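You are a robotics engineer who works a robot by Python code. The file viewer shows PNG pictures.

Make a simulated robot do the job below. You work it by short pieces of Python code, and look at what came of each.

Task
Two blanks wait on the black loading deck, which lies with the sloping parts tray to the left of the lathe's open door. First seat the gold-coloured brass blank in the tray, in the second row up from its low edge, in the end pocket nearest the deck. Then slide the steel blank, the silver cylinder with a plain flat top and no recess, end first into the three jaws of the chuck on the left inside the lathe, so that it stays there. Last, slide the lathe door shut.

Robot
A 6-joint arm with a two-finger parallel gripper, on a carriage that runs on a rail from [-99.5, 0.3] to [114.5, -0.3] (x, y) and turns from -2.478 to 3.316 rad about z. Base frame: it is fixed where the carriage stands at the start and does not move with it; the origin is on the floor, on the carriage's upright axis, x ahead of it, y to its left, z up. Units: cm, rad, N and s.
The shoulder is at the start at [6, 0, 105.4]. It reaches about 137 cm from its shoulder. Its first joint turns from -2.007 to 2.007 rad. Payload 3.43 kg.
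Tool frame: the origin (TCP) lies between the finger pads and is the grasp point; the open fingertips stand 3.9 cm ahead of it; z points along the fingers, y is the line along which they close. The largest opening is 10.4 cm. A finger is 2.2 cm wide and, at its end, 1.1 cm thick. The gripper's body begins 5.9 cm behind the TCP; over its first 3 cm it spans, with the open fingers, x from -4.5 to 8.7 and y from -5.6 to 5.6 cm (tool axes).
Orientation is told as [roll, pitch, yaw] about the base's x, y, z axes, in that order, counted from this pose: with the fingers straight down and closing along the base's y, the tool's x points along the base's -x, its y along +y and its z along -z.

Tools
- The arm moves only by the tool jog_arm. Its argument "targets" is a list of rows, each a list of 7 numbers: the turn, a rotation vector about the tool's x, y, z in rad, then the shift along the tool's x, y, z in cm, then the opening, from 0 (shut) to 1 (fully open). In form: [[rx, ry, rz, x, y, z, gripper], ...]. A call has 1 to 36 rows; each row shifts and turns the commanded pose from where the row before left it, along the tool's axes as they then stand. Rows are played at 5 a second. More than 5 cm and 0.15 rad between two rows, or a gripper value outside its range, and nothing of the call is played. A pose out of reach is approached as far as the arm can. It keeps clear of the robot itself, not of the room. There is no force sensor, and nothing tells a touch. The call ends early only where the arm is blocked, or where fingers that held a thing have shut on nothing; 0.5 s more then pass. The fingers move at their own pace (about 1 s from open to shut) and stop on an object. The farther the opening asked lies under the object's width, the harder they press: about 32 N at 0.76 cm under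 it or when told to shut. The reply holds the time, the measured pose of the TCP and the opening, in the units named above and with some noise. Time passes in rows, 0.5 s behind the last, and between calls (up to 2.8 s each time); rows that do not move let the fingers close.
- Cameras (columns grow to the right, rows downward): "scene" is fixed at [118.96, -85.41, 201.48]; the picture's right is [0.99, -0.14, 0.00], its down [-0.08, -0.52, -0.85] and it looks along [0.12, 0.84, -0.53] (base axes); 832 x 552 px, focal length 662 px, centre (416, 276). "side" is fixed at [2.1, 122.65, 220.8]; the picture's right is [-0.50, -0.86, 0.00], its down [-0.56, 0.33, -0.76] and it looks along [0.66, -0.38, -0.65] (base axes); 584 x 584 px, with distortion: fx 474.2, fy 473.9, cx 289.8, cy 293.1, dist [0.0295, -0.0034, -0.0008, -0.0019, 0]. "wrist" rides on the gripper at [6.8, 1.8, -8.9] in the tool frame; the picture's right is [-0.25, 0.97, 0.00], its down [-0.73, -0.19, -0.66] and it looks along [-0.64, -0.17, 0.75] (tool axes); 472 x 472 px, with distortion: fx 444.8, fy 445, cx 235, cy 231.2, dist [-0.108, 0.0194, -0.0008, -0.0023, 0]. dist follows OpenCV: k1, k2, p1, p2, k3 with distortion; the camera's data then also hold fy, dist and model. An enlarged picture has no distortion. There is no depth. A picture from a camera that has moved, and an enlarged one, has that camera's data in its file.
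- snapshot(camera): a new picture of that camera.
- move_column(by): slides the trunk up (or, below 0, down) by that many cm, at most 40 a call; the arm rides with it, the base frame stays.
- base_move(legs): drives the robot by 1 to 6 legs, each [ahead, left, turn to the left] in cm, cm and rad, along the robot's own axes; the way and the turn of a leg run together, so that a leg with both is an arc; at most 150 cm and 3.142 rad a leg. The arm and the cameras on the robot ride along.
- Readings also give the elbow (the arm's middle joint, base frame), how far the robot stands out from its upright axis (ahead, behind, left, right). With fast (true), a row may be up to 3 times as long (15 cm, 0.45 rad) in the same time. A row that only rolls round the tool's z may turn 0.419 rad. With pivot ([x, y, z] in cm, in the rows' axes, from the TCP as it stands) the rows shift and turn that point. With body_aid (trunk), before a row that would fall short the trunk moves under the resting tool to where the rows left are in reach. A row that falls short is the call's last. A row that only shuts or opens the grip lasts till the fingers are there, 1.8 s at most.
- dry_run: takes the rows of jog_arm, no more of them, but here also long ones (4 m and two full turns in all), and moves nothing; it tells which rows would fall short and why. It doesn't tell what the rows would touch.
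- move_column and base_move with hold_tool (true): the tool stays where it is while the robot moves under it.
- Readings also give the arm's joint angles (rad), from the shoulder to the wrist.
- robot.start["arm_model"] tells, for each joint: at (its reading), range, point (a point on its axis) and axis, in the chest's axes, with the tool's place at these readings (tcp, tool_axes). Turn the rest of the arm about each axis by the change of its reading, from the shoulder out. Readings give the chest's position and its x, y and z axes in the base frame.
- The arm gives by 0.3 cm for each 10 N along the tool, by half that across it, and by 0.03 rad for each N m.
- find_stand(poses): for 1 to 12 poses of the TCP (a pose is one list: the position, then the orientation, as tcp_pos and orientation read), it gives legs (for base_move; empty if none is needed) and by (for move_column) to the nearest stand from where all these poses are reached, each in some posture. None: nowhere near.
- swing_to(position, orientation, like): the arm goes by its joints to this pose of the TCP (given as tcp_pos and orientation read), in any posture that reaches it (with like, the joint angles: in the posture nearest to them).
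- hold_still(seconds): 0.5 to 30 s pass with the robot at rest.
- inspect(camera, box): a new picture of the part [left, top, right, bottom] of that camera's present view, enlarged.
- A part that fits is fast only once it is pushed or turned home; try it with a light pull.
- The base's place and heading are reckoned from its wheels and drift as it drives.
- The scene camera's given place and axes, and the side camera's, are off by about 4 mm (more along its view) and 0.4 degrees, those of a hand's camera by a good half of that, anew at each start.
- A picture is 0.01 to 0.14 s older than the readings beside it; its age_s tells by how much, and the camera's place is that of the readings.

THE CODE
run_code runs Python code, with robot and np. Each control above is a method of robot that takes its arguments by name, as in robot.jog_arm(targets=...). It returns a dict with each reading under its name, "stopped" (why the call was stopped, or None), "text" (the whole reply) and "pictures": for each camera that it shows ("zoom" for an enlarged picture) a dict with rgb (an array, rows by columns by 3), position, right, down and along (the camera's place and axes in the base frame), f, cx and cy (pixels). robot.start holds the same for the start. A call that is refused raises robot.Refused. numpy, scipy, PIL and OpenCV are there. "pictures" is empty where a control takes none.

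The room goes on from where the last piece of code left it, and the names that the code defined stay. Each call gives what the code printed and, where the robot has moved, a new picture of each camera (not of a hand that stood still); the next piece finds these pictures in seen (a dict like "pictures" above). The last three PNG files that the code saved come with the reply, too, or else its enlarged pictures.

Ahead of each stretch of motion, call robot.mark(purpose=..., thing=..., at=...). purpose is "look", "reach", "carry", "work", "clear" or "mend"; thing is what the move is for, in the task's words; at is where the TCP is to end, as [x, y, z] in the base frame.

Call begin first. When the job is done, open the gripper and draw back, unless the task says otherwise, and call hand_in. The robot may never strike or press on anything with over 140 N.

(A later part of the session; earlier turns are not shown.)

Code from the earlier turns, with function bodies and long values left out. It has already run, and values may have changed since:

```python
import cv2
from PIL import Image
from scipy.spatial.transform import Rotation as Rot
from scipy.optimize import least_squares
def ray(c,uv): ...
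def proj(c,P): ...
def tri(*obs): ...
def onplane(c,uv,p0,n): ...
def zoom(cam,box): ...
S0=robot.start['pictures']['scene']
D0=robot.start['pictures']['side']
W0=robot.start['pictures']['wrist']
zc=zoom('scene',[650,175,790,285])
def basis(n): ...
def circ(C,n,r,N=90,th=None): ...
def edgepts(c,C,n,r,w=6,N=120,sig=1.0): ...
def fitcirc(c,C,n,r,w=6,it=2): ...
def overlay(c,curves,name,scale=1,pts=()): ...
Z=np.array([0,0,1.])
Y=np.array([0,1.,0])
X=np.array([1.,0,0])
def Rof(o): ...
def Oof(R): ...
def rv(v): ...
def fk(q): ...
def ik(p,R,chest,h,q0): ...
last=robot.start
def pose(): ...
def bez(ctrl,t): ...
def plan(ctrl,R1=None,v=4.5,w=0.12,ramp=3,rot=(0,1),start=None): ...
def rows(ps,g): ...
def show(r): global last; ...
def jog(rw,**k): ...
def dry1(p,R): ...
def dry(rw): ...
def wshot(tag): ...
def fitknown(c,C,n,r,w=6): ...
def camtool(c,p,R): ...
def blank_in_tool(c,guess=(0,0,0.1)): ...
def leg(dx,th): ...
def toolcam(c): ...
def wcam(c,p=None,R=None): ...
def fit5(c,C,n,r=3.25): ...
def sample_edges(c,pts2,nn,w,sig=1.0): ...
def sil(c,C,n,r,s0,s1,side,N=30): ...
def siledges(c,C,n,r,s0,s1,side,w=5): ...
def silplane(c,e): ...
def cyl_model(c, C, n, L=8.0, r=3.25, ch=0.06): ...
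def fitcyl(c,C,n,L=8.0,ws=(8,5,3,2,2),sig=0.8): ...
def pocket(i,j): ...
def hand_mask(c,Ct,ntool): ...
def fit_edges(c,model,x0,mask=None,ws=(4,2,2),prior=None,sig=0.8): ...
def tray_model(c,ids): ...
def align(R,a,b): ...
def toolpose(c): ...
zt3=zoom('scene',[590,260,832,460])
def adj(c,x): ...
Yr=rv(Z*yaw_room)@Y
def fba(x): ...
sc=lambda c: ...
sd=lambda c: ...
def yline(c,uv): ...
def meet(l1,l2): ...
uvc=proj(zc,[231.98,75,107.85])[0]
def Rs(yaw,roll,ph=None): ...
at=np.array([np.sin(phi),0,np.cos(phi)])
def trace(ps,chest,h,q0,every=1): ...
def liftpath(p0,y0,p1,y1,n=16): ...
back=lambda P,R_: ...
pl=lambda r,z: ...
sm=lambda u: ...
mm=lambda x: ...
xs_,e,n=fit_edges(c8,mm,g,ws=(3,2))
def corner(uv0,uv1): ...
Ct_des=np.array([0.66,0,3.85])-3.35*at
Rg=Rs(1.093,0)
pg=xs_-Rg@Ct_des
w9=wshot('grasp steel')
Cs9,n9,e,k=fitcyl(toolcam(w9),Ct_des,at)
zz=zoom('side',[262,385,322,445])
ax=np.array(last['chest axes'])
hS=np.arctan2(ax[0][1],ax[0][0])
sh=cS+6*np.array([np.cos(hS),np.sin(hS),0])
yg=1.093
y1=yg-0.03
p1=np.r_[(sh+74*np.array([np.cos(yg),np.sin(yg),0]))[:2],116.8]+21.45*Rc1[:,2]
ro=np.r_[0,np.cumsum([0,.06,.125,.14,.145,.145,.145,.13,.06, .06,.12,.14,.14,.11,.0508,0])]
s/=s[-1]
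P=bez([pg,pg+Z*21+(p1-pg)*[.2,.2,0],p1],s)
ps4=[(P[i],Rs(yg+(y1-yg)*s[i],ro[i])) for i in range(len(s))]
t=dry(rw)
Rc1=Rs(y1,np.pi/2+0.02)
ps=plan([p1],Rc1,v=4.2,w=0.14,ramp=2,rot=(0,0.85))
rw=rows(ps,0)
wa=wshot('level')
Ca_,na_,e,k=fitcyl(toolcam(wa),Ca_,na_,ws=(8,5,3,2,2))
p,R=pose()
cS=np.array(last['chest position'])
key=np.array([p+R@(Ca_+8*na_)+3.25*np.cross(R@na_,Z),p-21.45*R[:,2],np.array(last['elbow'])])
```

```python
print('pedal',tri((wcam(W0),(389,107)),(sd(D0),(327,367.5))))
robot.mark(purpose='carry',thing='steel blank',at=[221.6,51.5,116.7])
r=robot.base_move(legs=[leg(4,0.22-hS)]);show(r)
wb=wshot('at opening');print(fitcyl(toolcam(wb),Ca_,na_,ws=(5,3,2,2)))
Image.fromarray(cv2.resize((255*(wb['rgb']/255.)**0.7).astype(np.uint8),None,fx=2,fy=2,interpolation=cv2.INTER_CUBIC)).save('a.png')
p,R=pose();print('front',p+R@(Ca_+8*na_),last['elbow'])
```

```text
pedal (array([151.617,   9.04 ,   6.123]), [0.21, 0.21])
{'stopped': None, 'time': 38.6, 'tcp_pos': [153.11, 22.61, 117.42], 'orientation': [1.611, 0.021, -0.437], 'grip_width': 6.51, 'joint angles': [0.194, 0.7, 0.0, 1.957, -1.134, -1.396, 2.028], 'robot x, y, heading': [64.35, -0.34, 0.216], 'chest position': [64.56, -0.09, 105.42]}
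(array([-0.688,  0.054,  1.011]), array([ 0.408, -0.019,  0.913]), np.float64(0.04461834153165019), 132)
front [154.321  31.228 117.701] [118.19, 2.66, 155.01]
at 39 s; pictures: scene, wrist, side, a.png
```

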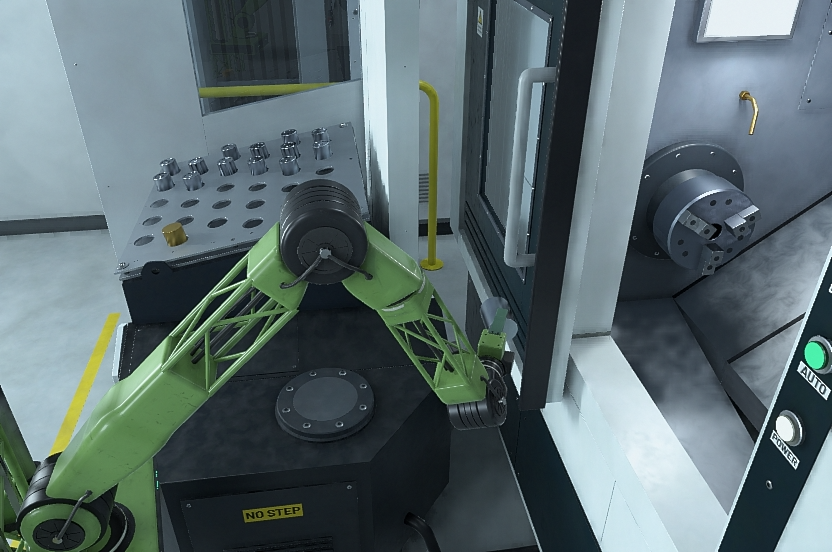

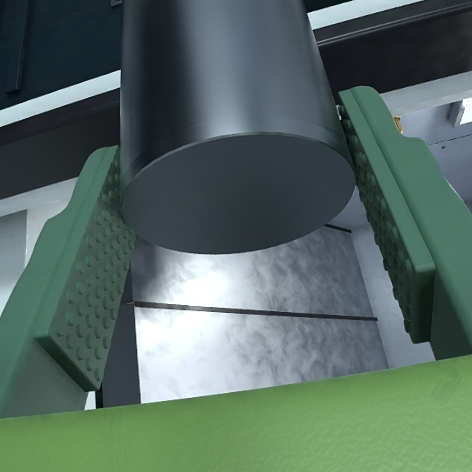

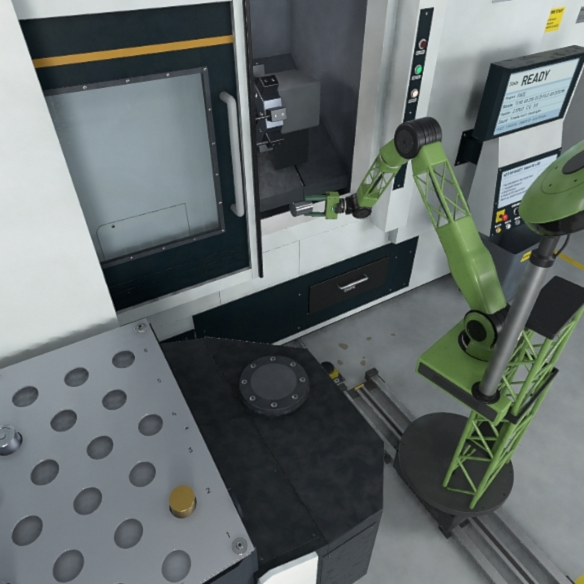

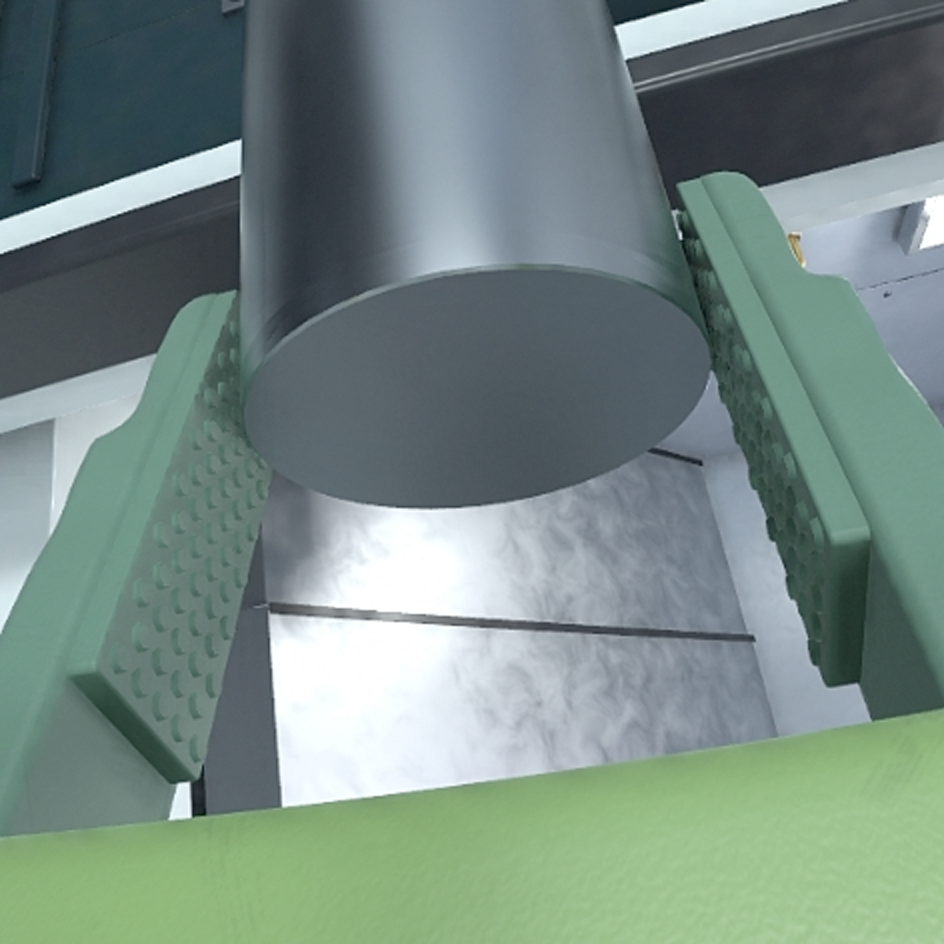

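```python
cb_=wcam(wb)
print('free to',onplane(cb_,(235,388),[222.7,0,0],X),onplane(cb_,(320,377),[219.5,0,0],X))
print('seam',tri((cb_,(134.5,303)),(sc(zt3),(546,283))))
print('door edge',onplane(cb_,(60,112),[166.7,0,0],X))
r=robot.base_move(legs=[leg(44,0)]);show(r)
wc=wshot('in opening');print(fitcyl(toolcam(wc),Ca_,na_,ws=(5,3,2,2)))
CH=onplane(sc(zc),uvc,[0,60,0],Y)
def chuck_curves(C,s=1.0,yr=None):
    yr=Yr if yr is None else yr;xr=np.cross(yr,Z);out=[circ(C,yr,12.0*s,200),circ(C,yr,2.5*s,40)]
    for a in (-90,30,150):
        e=np.cos(np.radians(a))*xr+np.sin(np.radians(a))*Z;t=np.cross(yr,e)
        prof=[(3.6,0),(3.6,4.5),(7.45,4.5),(7.45,2.8),(12,2.8),(12,0)]
        for sg in (1,-1):
            for (r0,h0),(r1,h1) in zip(prof[:-1],prof[1:]): out.append(C+s*np.linspace(r0*e-h0*yr+sg*1.67*t,r1*e-h1*yr+sg*1.67*t,20))
        for r0,h0 in prof: out.append(C+s*np.linspace(r0*e-h0*yr-1.67*t,r0*e-h0*yr+1.67*t,20))
    return out
def bright(c,g=0.7):
    d=dict(c);d['rgb']=(255*(c['rgb']/255.)**g).astype(np.uint8);return d
overlay(bright(wcam(wc)),chuck_curves(CH),'a.png',2)
p,R=pose();print('front',p+R@(Ca_+8*na_),last['elbow'])
```

```text
free to [222.7    25.256 101.247] [219.5    24.166 116.276]
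seam (array([229.461,  47.031,  80.631]), [0.22, 0.22])
door edge [166.7    41.851 103.269]
{'stopped': None, 'time': 41.5, 'tcp_pos': [196.95, 22.73, 117.07], 'orientation': [1.609, 0.022, -0.435], 'grip_width': 6.51, 'joint angles': [0.194, 0.702, 0.0, 1.957, -1.134, -1.396, 2.025], 'robot x, y, heading': [108.14, -0.04, 0.222], 'chest position': [108.56, -0.29, 105.47]}
(array([-0.755,  0.05 ,  1.05 ]), array([ 0.416, -0.018,  0.909]), np.float64(0.04008408492694265), 137)
front [198.144  31.351 117.337] [162.56, 2.55, 155.11]
at 42 s; pictures: scene, wrist, side, a.png
```

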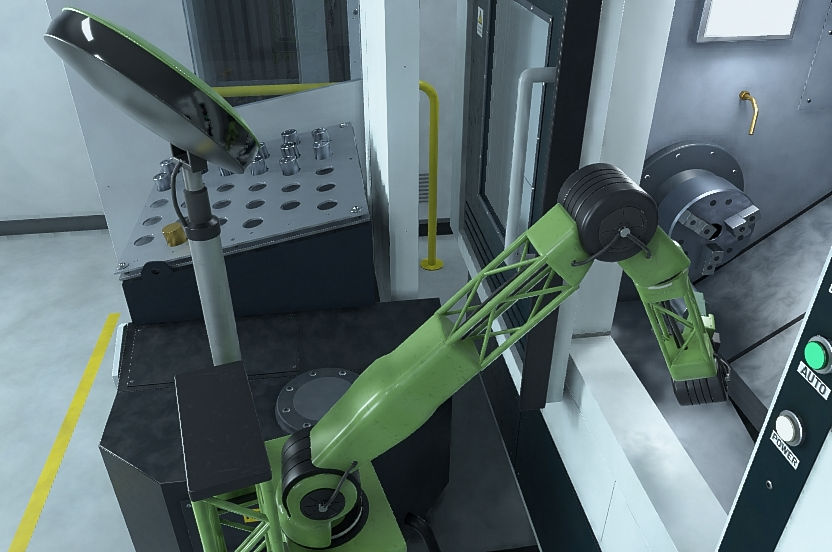

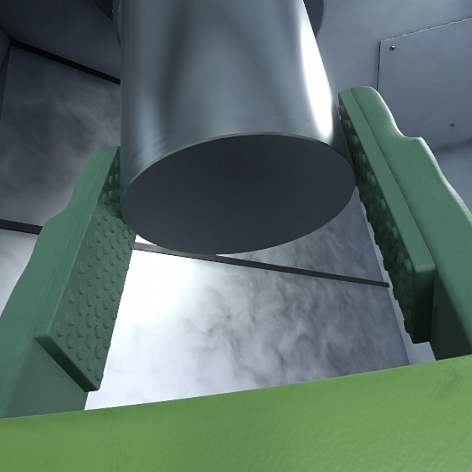

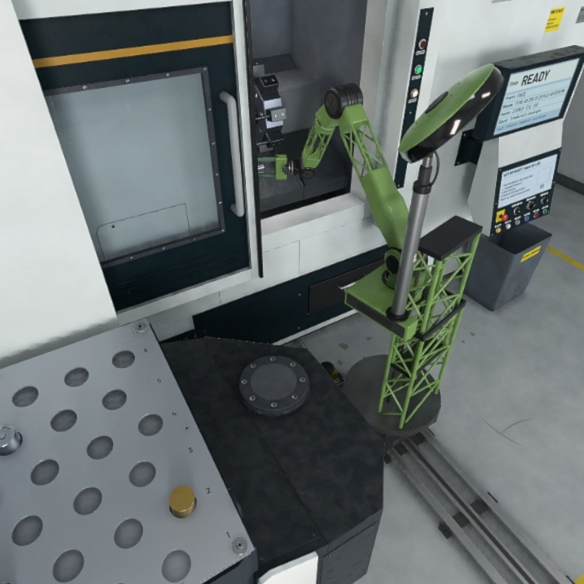

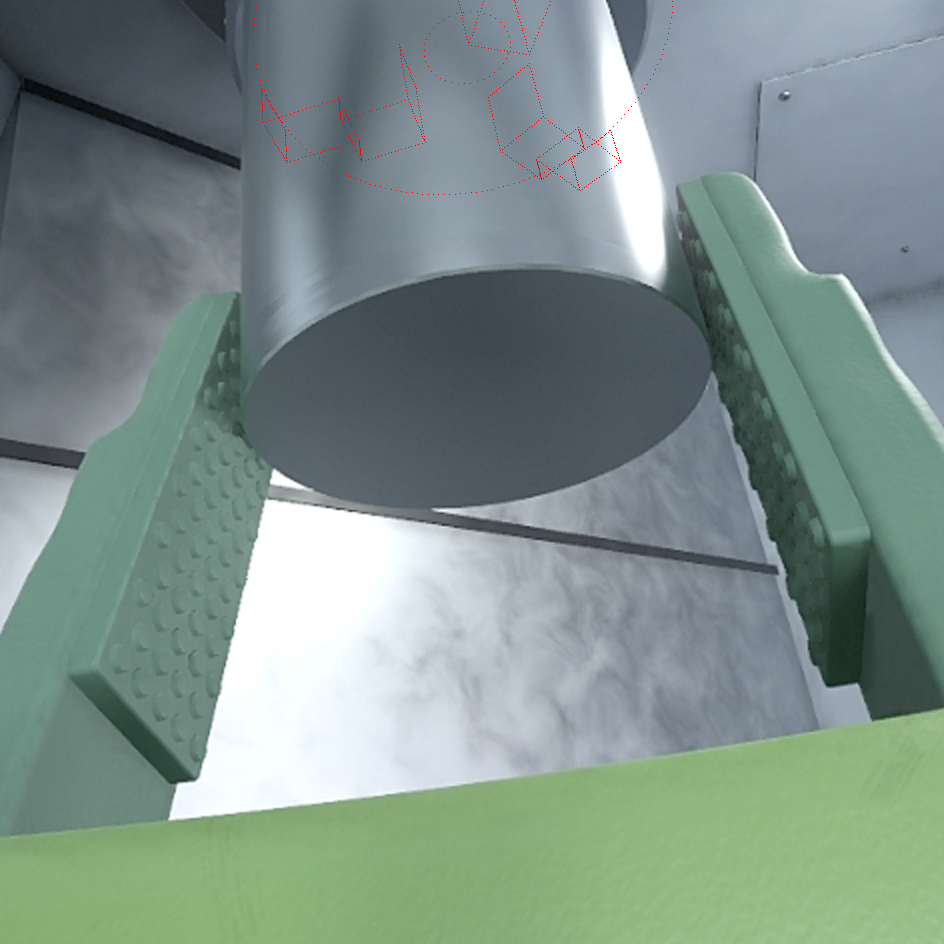

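```python
cc=wcam(wc)
print('free to',onplane(cc,(235,388),[224,0,0],X),onplane(cc,(400,365),[221,0,0],X))
zpn=zoom('scene',[760,60,832,130])
print('corner',tri((cc,(11.3,39.5)),(sc(zt3),(391,101))),'panel screw',tri((cc,(392,47.7)),(sc(S0),(810,101))))
print('seam top',tri((cc,(388,284.5)),(cb_,(376.5,318.5))))
cz=sc(zc);Cf,rf,e=fitcirc(cz,CH,Yr,12.0,w=4);print(Cf,rf,e,np.linalg.norm(onplane(cz,(430,68),Cf+0.5*Yr,Yr)-Cf-0.5*Yr))
o=cz['position']
for s in (1.0,1.01,1.02):
    C=o+(Cf-o)*s;print(s,C,[np.linalg.norm(onplane(cc,q,C+0.5*Yr,Yr)-C)/s for q in [(325.5,3),(322,22),(113,15),(116.5,33)]])
zw=zoom('wrist',[270,0,370,100]);zw2=zoom('wrist',[70,0,170,100])
Image.fromarray(np.hstack([bright(zw2)['rgb'],bright(zw)['rgb']])).save('a.png');Image.fromarray(zpn['rgb']).save('b.png')
p,R=toolpose(wc);zq=zoom('side',[245,130,325,210]);overlay(sd(zq),[circ(p+R@Ca_,R@na_,3.25),circ(p+R@(Ca_+8*na_),R@na_,3.25)],'c.png')
```

```text
free to [224.     21.276 110.635] [221.     20.348 123.406]
corner (array([233.936,  87.994,  75.96 ]), [0.0, 0.0]) panel screw (array([257.146,  81.757, 144.583]), [0.06, 0.06])
seam top (array([300.387,  46.5  , 136.419]), [0.03, 0.03])
[222.678  60.    116.743] 12.064857238273905 0.009814317925166627 12.598494342385592
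1.0 [222.678  60.    116.743] [np.float64(10.948642080205175), np.float64(10.960674040804172), np.float64(13.4203222086981), np.float64(13.337852784563221)]
1.01 [223.71   61.454 115.892] [np.float64(11.988628057893976), np.float64(11.998489964411272), np.float64(12.969854632518985), np.float64(12.86730120449683)]
1.02 [224.742  62.908 115.041] [np.float64(13.008905050925117), np.float64(13.016917897950588), np.float64(12.530408119580299), np.float64(12.406031723411349)]
at 42 s; pictures: a.png, b.png, c.png
```

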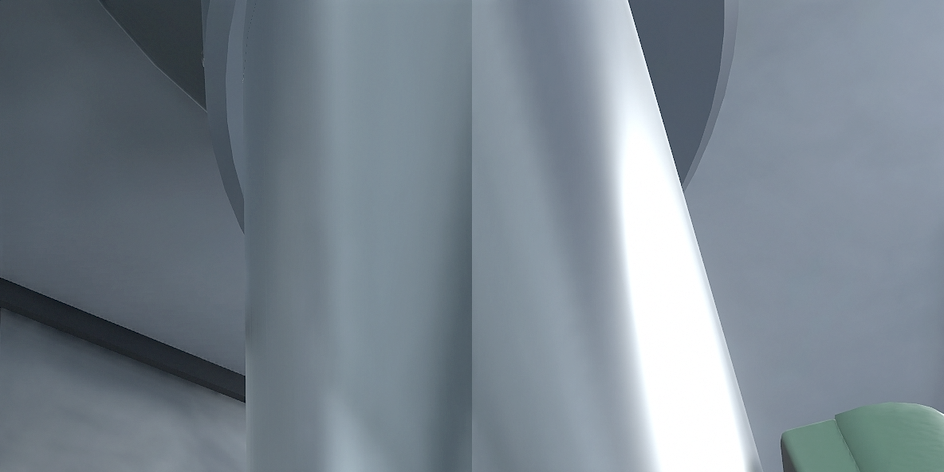

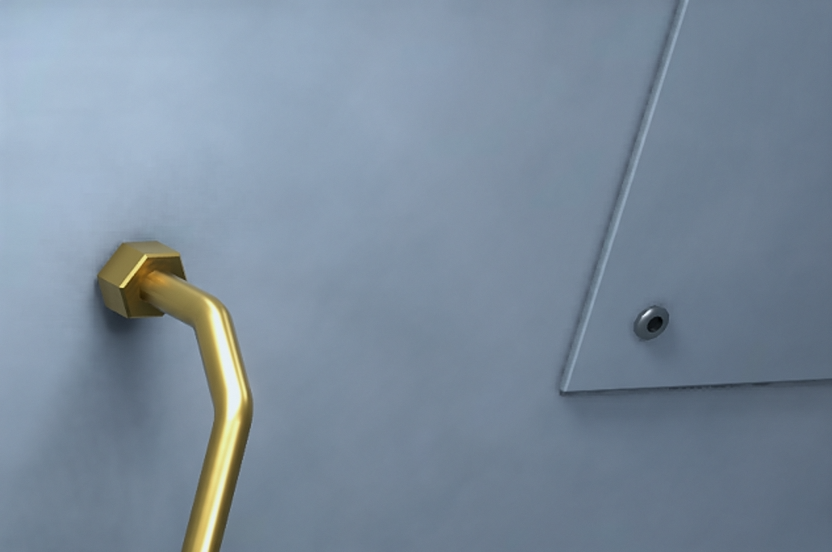

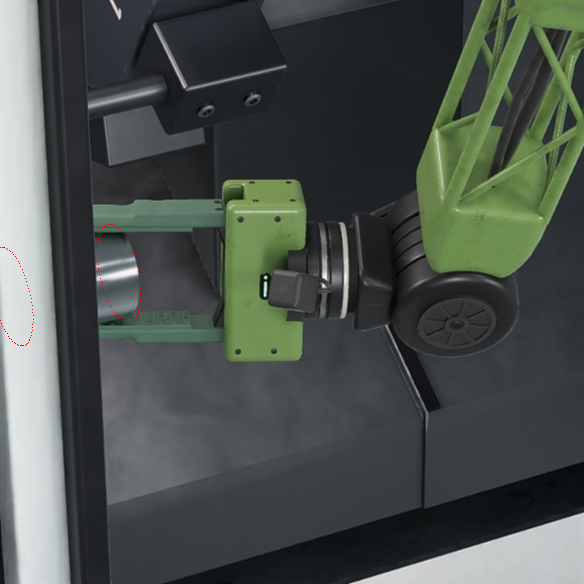

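```python
sK=1.016;CH=o+(Cf-o)*sK
Ca_=np.array([-0.70,0.053,1.02]);na_=np.array([0.409,-0.019,0.912]);na_/=np.linalg.norm(na_);Fr=Ca_+8*na_
p,R=toolpose(wc);Ri=align(Rs(0,np.pi/2),Rs(0,np.pi/2)@na_,Yr)
def virt(p,R):
    t=toolcam(wc);d=dict(t);d['position']=p+R@t['position']
    for k in('right','down','along'): d[k]=R@t[k]
    return d
ims=[]
for dx,dy in [(0,6.5),(0,9),(-6,9)]:
    pp_=CH+[dx,-dy,0]-Ri@Fr;overlay(virt(pp_,Ri),chuck_curves(CH,sK),'t.png',1);ims.append(np.array(Image.open('t.png')))
    q,e,pts=ik(pp_,Ri,np.array(last['chest position']),0.22,last['joint angles']);print(pp_,q,e,pts[5],proj(sc(S0),np.vstack([pts[3:],pp_,CH])).round().tolist())
Image.fromarray(np.hstack(ims)).save('t.png')
```

```text
[223.249  47.186 115.316] [-0.04   1.051  0.     1.087 -1.142 -1.019  2.453] 4.979322922716281e-11 [214.418  27.642 114.945] [[620.0, 266.0], [676.0, 268.0], [751.0, 307.0], [747.0, 290.0], [740.0, 260.0], [713.0, 232.0]]
[223.249  44.686 115.316] [-0.017  1.041  0.     1.112 -1.151 -1.043  2.447] 1.0168795346867696e-11 [214.418  25.142 114.945] [[624.0, 267.0], [681.0, 271.0], [757.0, 313.0], [753.0, 296.0], [745.0, 265.0], [713.0, 232.0]]
[217.249  44.686 115.316] [-0.031  0.958  0.     1.322 -1.077 -1.089  2.311] 1.0145382041494622e-13 [208.418  25.142 114.945] [[613.0, 245.0], [667.0, 258.0], [732.0, 315.0], [729.0, 298.0], [723.0, 267.0], [713.0, 232.0]]
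at 42 s; pictures: t.png
```

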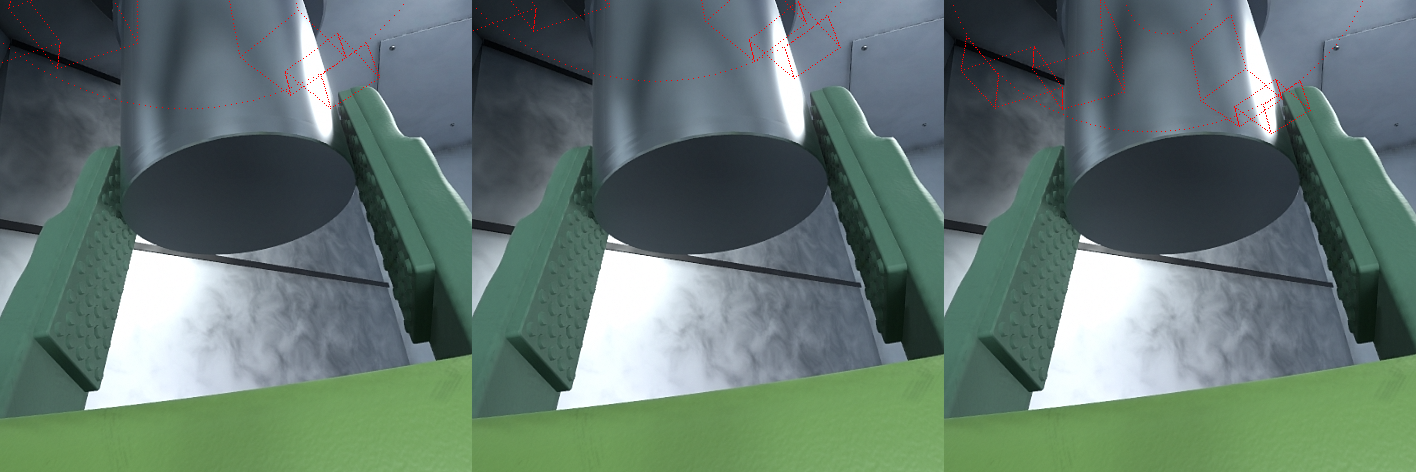

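```python
zc0=zoom('scene',[675,190,785,290])
pa=CH+[-2,-7.5,0]-Ri@Fr
ps=plan([[207,36,116.2],pa],Ri,v=4,ramp=3,start=(p,R));rw=rows(ps,0);t=dry(rw);print(t)
if t.startswith('every'):
    robot.mark(purpose='carry',thing='steel blank',at=[float(v) for v in CH-Ri@Fr])
    jog(rw)
    wd=wshot('before jaws');print(fitcyl(toolcam(wd),Ca_,na_,ws=(5,3,2,2)))
    overlay(bright(wcam(wd)),chuck_curves(CH,sK),'a.png',2)
    p,R=toolpose(wd);print(p+R@Fr-CH,R@na_)
    zc1=zoom('scene',[675,190,785,290]);overlay(bright(sc(zc1),.8),chuck_curves(CH,sK)+[circ(p+R@Ca_,R@na_,3.25),circ(p+R@Fr,R@na_,3.25)],'b.png',1.5)
```

```text
every row is in reach
{'stopped': None, 'time': 45.2, 'tcp_pos': [221.22, 46.06, 115.32], 'orientation': [1.591, 0.008, -0.429], 'grip_width': 6.51, 'joint angles': [-0.031, 1.011, 0.0, 1.183, -1.108, -1.047, 2.393], 'robot x, y, heading': [108.19, -0.04, 0.222], 'chest position': [108.64, -0.23, 105.43]}
(array([-0.746,  0.047,  1.047]), array([ 0.403, -0.019,  0.915]), np.float64(0.04146761738080273), 132)
[-1.972 -7.64   0.016] [0.008 1.    0.003]
at 45 s; pictures: scene, wrist, side, a.png, b.png
```

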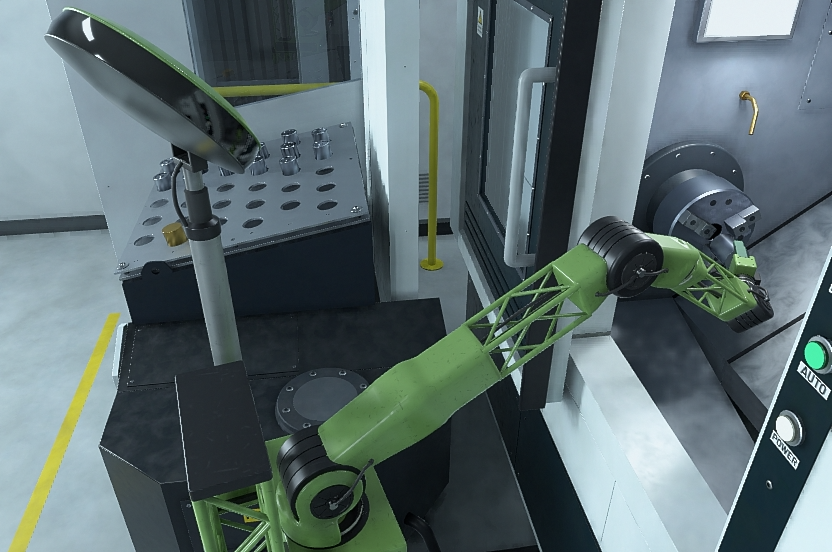

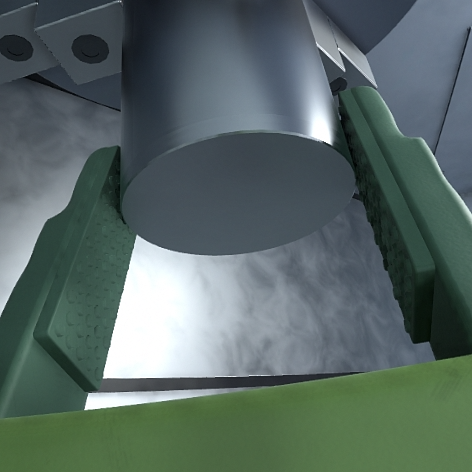

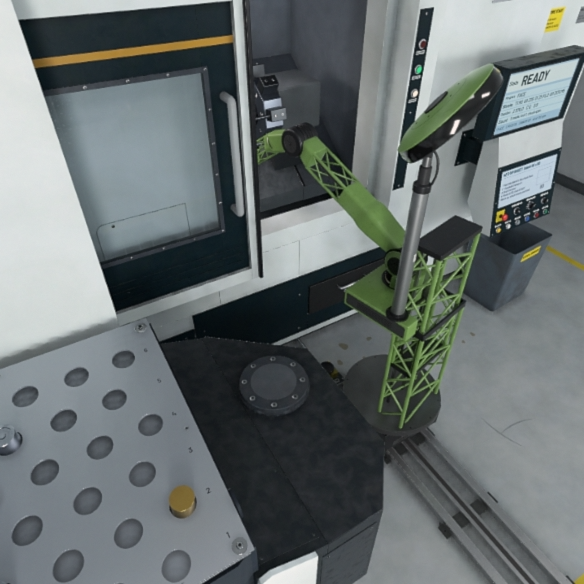

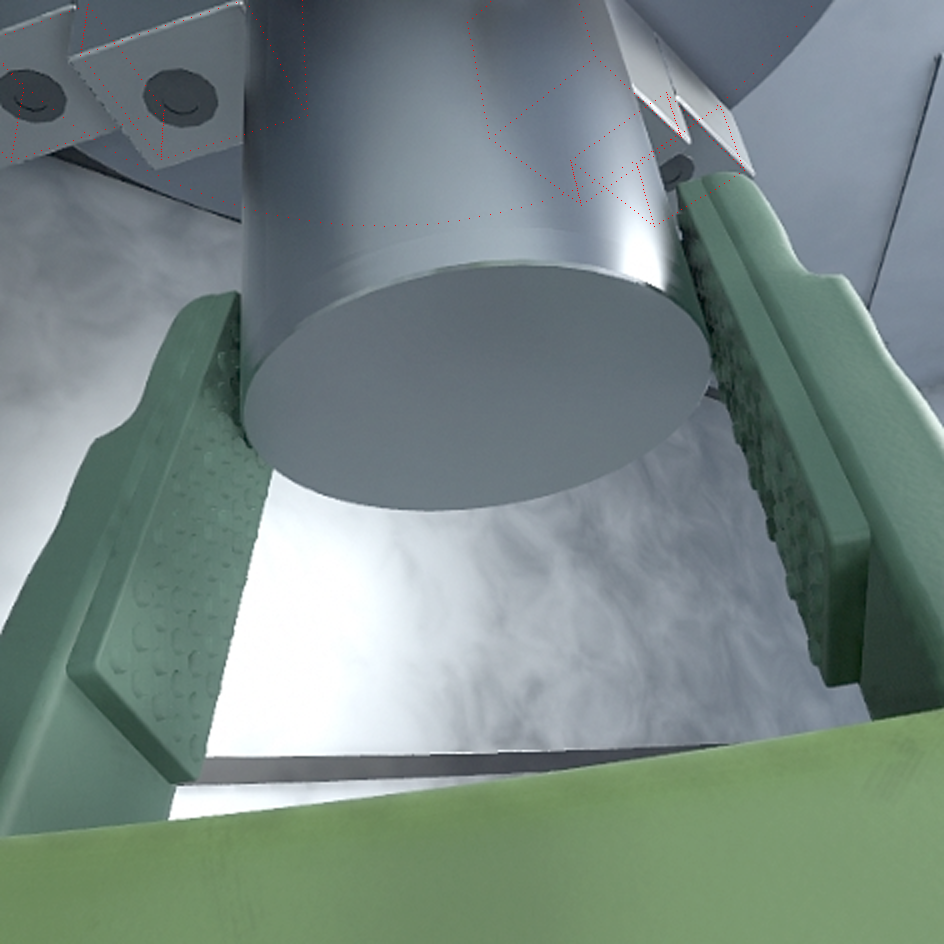

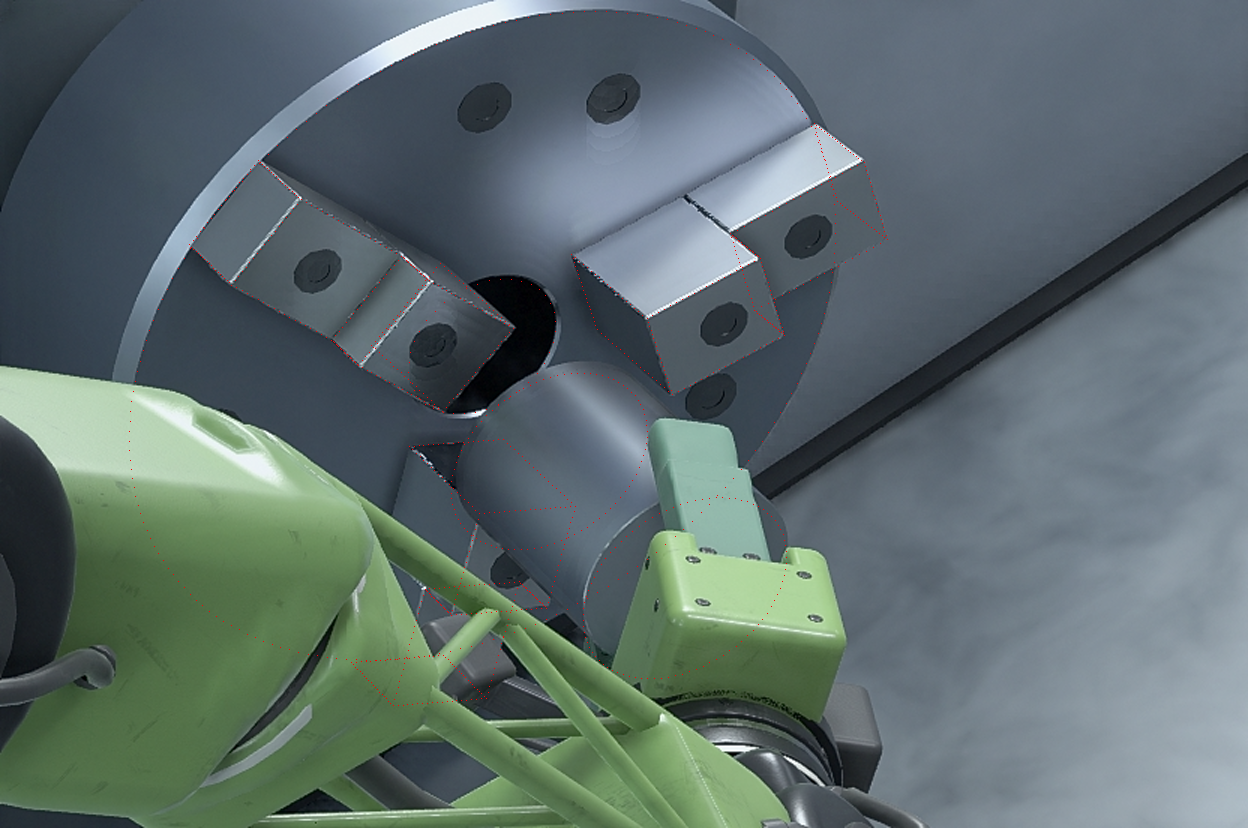

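```python
cd=wcam(wd);h2=lambda u:(np.array(u)+.5)/2-.5
cor=[((69,58),(363,447)),((160,169),(421,443)),((181,98),(399,420)),((32,96),(365,465.5)),((690,143),(548,232)),((753,175),(611,173)),((731,108),(583,151))]
for a,b in cor:
    P,e=tri((cd,h2(a)),(sc(zc),b));print(P-CH,e)
hs=[4.5,4.5,4.53,2.83,4.5,2.8,0]
M=np.array([onplane(sc(zc),b,CH-Yr*h*sK,Yr)-CH for (a,b),h in zip(cor,hs)]);U=np.array([h2(a) for a,b in cor])
s=least_squares(lambda x:(proj(cd,CH+x+M)-U).ravel(),[0,0,0]);print('pnp',s.x,s.fun);dW=s.x
c1=sc(zc1);p,R=toolpose(wd);Cn,nn_,_,_=fitcyl(toolcam(wd),Ca_,na_,ws=(5,3,2,2))
def bm(x):
    d=c1['right']*x[0]+c1['down']*x[1];n=R@nn_+c1['right']*x[2]+c1['down']*x[3];n/=np.linalg.norm(n);xr=np.cross(n,Z);zr=np.cross(xr,n)
    arc=lambda C,a,b:C+3.22*(np.outer(np.cos(np.radians(np.linspace(a,b,40))),xr)+np.outer(np.sin(np.radians(np.linspace(a,b,40))),zr))
    F=p+R@(Cn+8*nn_)+d
    return [arc(F,70,200),arc(F-8*n,115,210)]
xb,e,n=fit_edges(c1,bm,[0,0,0,0],ws=(5,3),sig=1.0);print('scene blank offset',xb,e,n)
print('front vs chuck',p+R@(Cn+8*nn_)-CH-dW,R@nn_)
tipc=np.array([1.1,0,3.9]);print('finger corner to blank front',(Cn+8*nn_-tipc)@nn_)
```

```text
[-0.024 -2.179 -9.137] [0.12, 0.12]
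[ 1.962 -4.483 -7.714] [0.09, 0.09]
[ 0.833 -3.629 -6.577] [0.05, 0.05]
[  4.372   3.239 -14.087] [0.17, 0.17]
[ 5.427 -5.012  5.408] [0.06, 0.06]
[ 9.446 -3.26   7.742] [0.07, 0.07]
[ 9.424 -0.526  7.779] [0.03, 0.03]
pnp [-0.546 -0.749  0.13 ] [ 1.228  0.681 -2.321 -0.32  -0.313 -0.771  0.809 -0.871  0.267 -0.411  1.443 -0.062 -1.311  2.277]
scene blank offset [-0.031 -0.15   0.009  0.019] 0.438715731189457 60
front vs chuck [-1.317 -6.887 -0.123] [0.015 1.    0.003]
finger corner to blank front 4.64455153099392
at 45 s; pictures: none, as the robot has not moved
```

```python
zl=zoom('wrist',[0,0,125,125]);zr=zoom('wrist',[300,0,425,125])
for z,nm in((zl,'a.png'),(zr,'b.png')):
    Image.fromarray(cv2.resize(bright(z)['rgb'],None,fx=2,fy=2,interpolation=cv2.INTER_CUBIC)).save(nm);print({a:b for a,b in z.items() if a!='rgb'})
print({a:b for a,b in wd.items() if a!='rgb'})
Image.fromarray(cv2.resize(bright(zc0)['rgb'],None,fx=1.5,fy=1.5,interpolation=cv2.INTER_CUBIC)).save('c.png')
```

```text
{'position': array([211.27,  40.62, 116.96]), 'right': array([ 0.229, -0.125,  0.965]), 'down': array([ 0.389, -0.897, -0.209]), 'along': array([ 0.892,  0.424, -0.157]), 'f': 1531.6, 'cx': 854.4, 'cy': 841.5, 'age_s': 0.027}
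{'position': array([211.27,  40.62, 116.96]), 'right': array([ 0.229, -0.125,  0.965]), 'down': array([ 0.389, -0.897, -0.209]), 'along': array([ 0.892,  0.424, -0.157]), 'f': 1541.5, 'cx': -225.6, 'cy': 843.0, 'age_s': 0.027}
{'position': array([211.27,  40.62, 116.96]), 'right': array([ 0.229, -0.125,  0.965]), 'down': array([ 0.389, -0.897, -0.209]), 'along': array([ 0.892,  0.424, -0.157]), 'f': 444.8, 'cx': 235.0, 'cy': 231.2, 'fy': 445.0, 'dist': array([-0.108,  0.019, -0.001, -0.002,  0.   ]), 'model': 'radial', 'age_s': 0.027}
at 45 s; pictures: a.png, b.png, c.png
```

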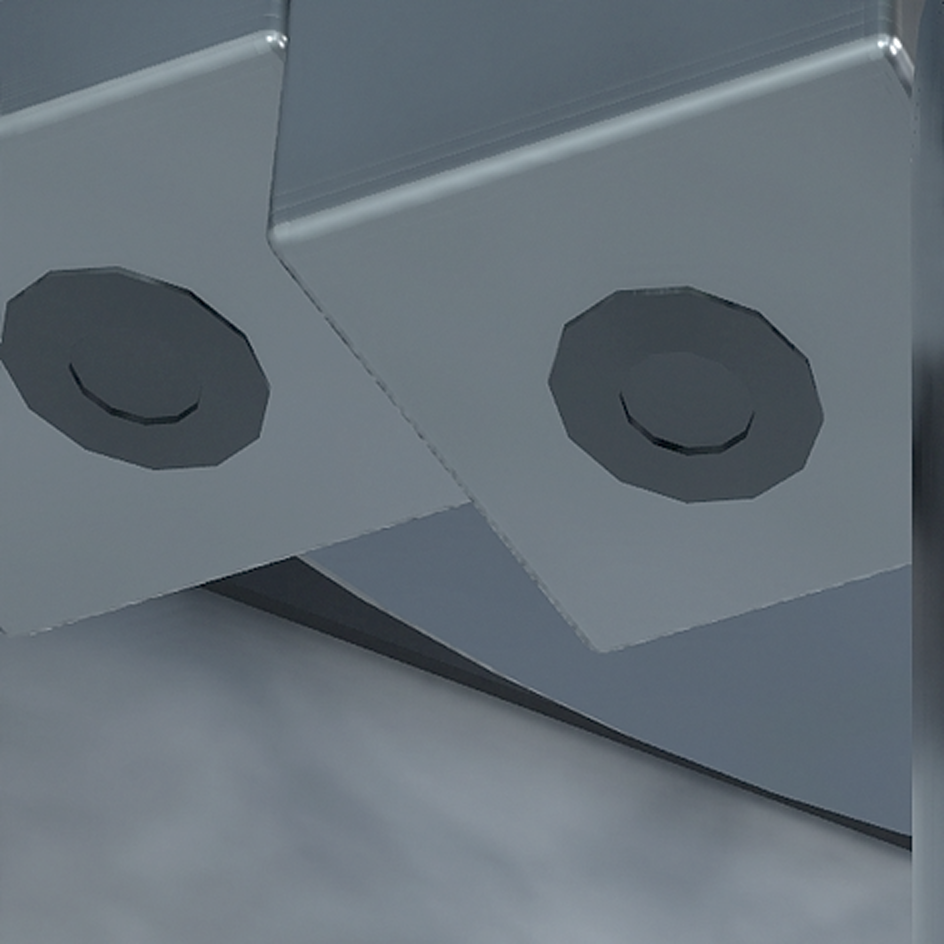

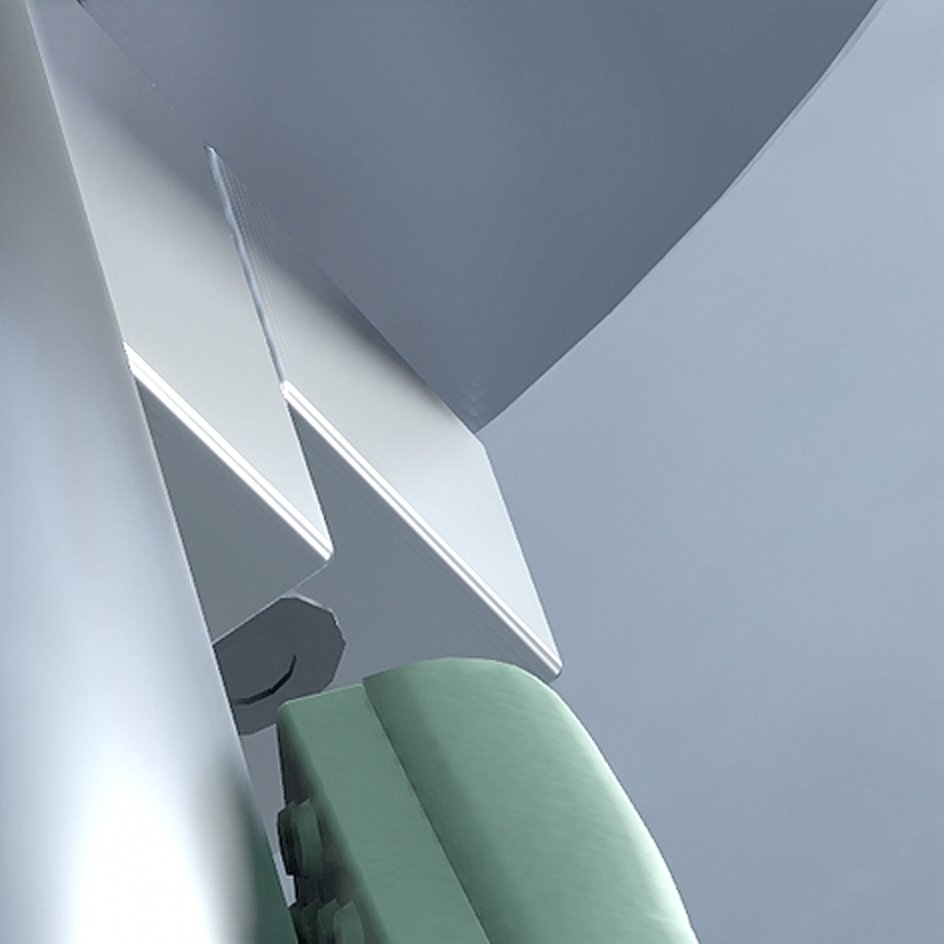

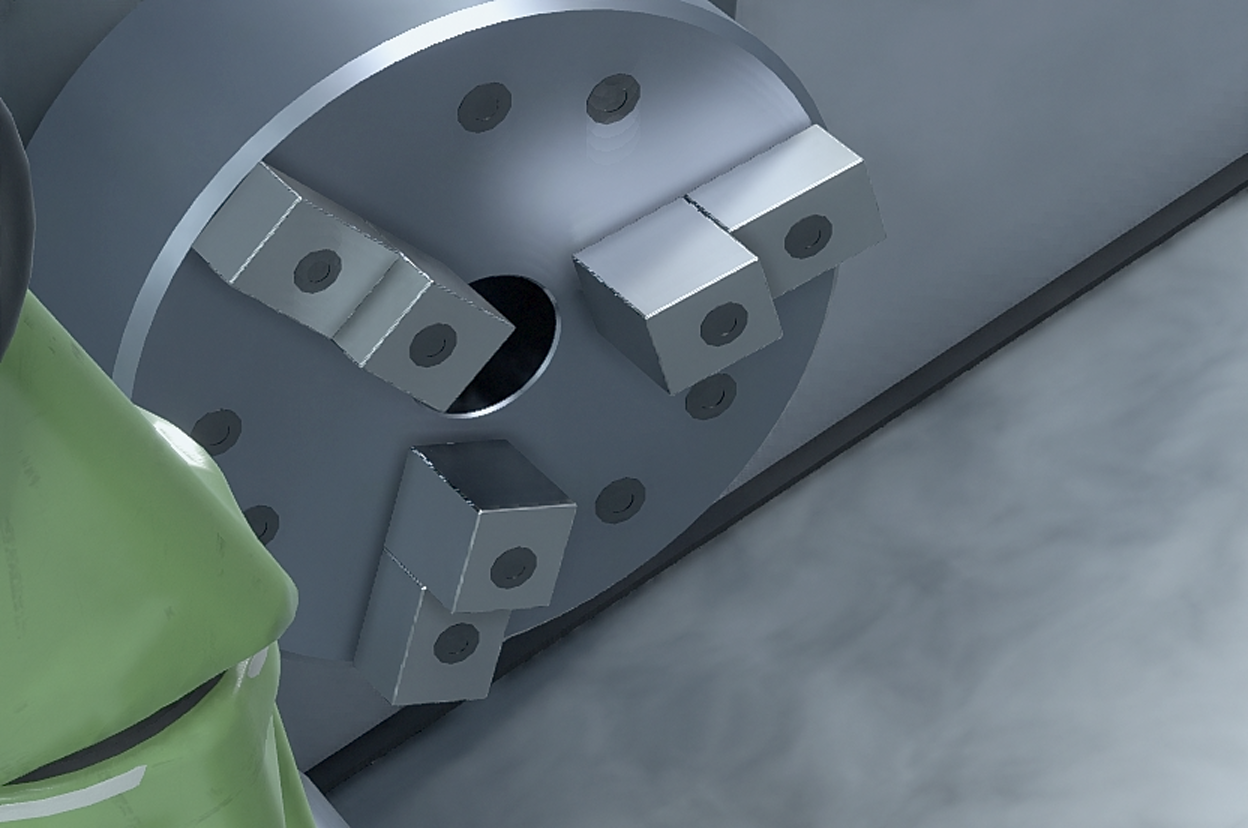

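```python
h15=lambda u:(np.array(u)+.5)/1.5-.5
# params: C(3), ri, rm, ro, h1, h2, w, rb1, rb2, spin, scene shift(2), wrist rot(3), axis tilt(2)
def feat(x,a,k,sg):
    yr=rv([x[17],0,x[18]])@Yr;xr=np.cross(yr,Z);xr/=np.linalg.norm(xr);zr_=np.cross(xr,yr)
    an=np.radians(a)+x[11];e=np.cos(an)*xr+np.sin(an)*zr_;t=-np.sin(an)*xr+np.cos(an)*zr_
    r,h={'i0':(x[3],0),'i':(x[3],x[6]),'m':(x[4],x[6]),'m2':(x[4]+.12,x[7]),'o':(x[5],x[7]),'b1':(x[9],x[6]+.1),'b2':(x[10],x[7]+.1),'f':(x[19],0.04)}[k]
    return x[:3]+r*e-h*yr+sg*x[8]*t
FS=[(30,'i',1,(648,318)),(30,'i',-1,(673,392)),(30,'m',1,(757,260)),(30,'m',-1,(780,334)),(30,'o',1,(862,160)),(30,'o',-1,(885,236)),(30,'b1',0,(723.5,324)),(30,'b2',0,(808,236.5)),
(-90,'i',-1,(480,510)),(-90,'i',1,(574,504)),(-90,'m',-1,(454,611)),(-90,'m',1,(548,605)),(-90,'o',-1,(394,704)),(-90,'o',1,(487,698)),(-90,'b1',0,(513,567.5)),(-90,'b2',0,(456.5,642.5)),(-90,'m2',-1,(423,588)),
(150,'i',-1,(513,327)),(150,'i',1,(446,411)),(150,'m',-1,(431,282)),(150,'m',1,(362,366)),(150,'o',-1,(301,198)),(150,'o',1,(232,282)),(150,'b1',0,(433,345)),(150,'b2',0,(317.5,271)),
(105,'f',0,(484.5,107)),(75,'f',0,(613,98.5)),(-15,'f',0,(711,396)),(-45,'f',0,(620,500))]
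zl_,zr_2=wcam(zl),wcam(zr)
FW=[(zl_,-90,'i',-1,(885,44)),(zl_,-90,'m',-1,(277,236)),(zl_,-90,'m',1,(603,648)),(zl_,-90,'m2',-1,(271,41)),(zl_,-90,'b1',0,(686,393)),(zl_,-90,'b2',0,(136,366)),(zr_2,30,'m',1,(328,556)),(zr_2,30,'m2',1,(287,392)),(zr_2,30,'o',1,(558,672))]
c0=sc(zc0)
def fch(x):
    sh_=c0['right']*x[12]+c0['down']*x[13]
    r=[(proj(c0,feat(x,a,k,s)+sh_)[0]-h15(u))/0.7 for a,k,s,u in FS]
    r+=[(proj(adj(c,np.r_[0,0,0,x[14:17]]),feat(x,a,k,s))[0]-h2(u))/2.5 for c,a,k,s,u in FW]
    r+=[(x[12:14]-[-.06,-.2])/.1,x[14:17]/.005,x[17:19]/.005,[x[11]/.01]]
    return np.concatenate(r)
s=least_squares(fch,np.r_[CH,3.65,7.5,12.1,4.5,2.8,1.67,5.8,9.8,np.zeros(8),9.2]);xc=s.x
print(xc,np.sqrt(np.diag(np.linalg.inv(s.jac.T@s.jac)))[:3],np.abs(s.fun).max(),s.fun[-26:])
print('front vs chuck',p+R@(Cn+8*nn_)-xc[:3])
```

```text
[223.655  61.233 115.624   3.622   7.41   12.11    4.515   2.737   1.666   5.791   9.771   0.      0.03   -0.348   0.003  -0.004  -0.     -0.003
   0.002   9.167] [0.054 0.073 0.075] 4.207404995366184 [ 1.    -0.013 -0.354  0.558 -1.284 -0.793  1.32  -0.838  0.379  0.742 -0.491  0.709  0.499  0.23  -1.097 -0.865  0.19   0.07   0.896 -1.481  0.559
 -0.787 -0.084 -0.521  0.445  0.015]
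front vs chuck [-1.189 -6.542 -0.236]
at 45 s; pictures: none, as the robot has not moved
```

```python
CH=xc[:3]+[0.03,0.05,-0.03];sK=1.008
Fn=Cn+8*nn_;F0=p+R@Fn-CH;Rn=align(R,R@nn_,Yr);dr=Rot.from_matrix(Rn@R.T).as_rotvec()
lat=F0-Yr*(F0@Yr);ps=[(p,R)]
for fl,dy,dz in [(.3,-6.4,0),(.75,-6.0,0),(1,-5.4,0),(1,-4.8,0),(1,-4.1,0),(1,-3.3,0),(1,-2.5,0),(1,-1.7,-.05),(1,-1.0,-.12),(1,-.4,-.2),(1,0.05,-.3),(1,0.3,-.38)]:
    Rk=rv(dr*fl)@R;ps.append((CH+lat*(1-fl)+Yr*dy+Z*dz-Rk@Fn,Rk))
robot.mark(purpose='carry',thing='steel blank',at=[float(v) for v in ps[-1][0]])
jog(rows(ps,0));print('aim',ps[-1][0])
we=wshot('in jaws');Ce,ne,e,k=fitcyl(toolcam(we),Cn,nn_,ws=(5,3,2,2));print(Ce,ne,e)
p,R=toolpose(we);print(p+R@(Ce+8*ne)-CH,R@ne)
overlay(bright(wcam(we)),chuck_curves(CH,sK),'a.png',2)
zc2=zoom('scene',[675,190,785,290]);shf=c0['right']*xc[12]+c0['down']*xc[13]
overlay(bright(sc(zc2),.8),[circ(xc[:3]+shf-.37*Z,Yr,3.25),circ(xc[:3]+shf-.37*Z-8*Yr,Yr,3.25)],'b.png',1.5)
```

```text
{'stopped': None, 'time': 47.9, 'tcp_pos': [222.62, 52.66, 115.22], 'orientation': [1.584, 0.008, -0.414], 'grip_width': 6.51, 'joint angles': [-0.089, 1.066, 0.0, 1.045, -1.129, -0.976, 2.466], 'robot x, y, heading': [108.19, -0.04, 0.222], 'chest position': [108.63, -0.24, 105.44]}
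aim [222.558  52.93  115.152]
[-0.767  0.039  1.068] [ 0.406 -0.019  0.914] 0.2295057779455848
[ 0.019  0.187 -0.368] [-0.006  1.    -0.001]
at 48 s; pictures: scene, wrist, side, a.png, b.png
```

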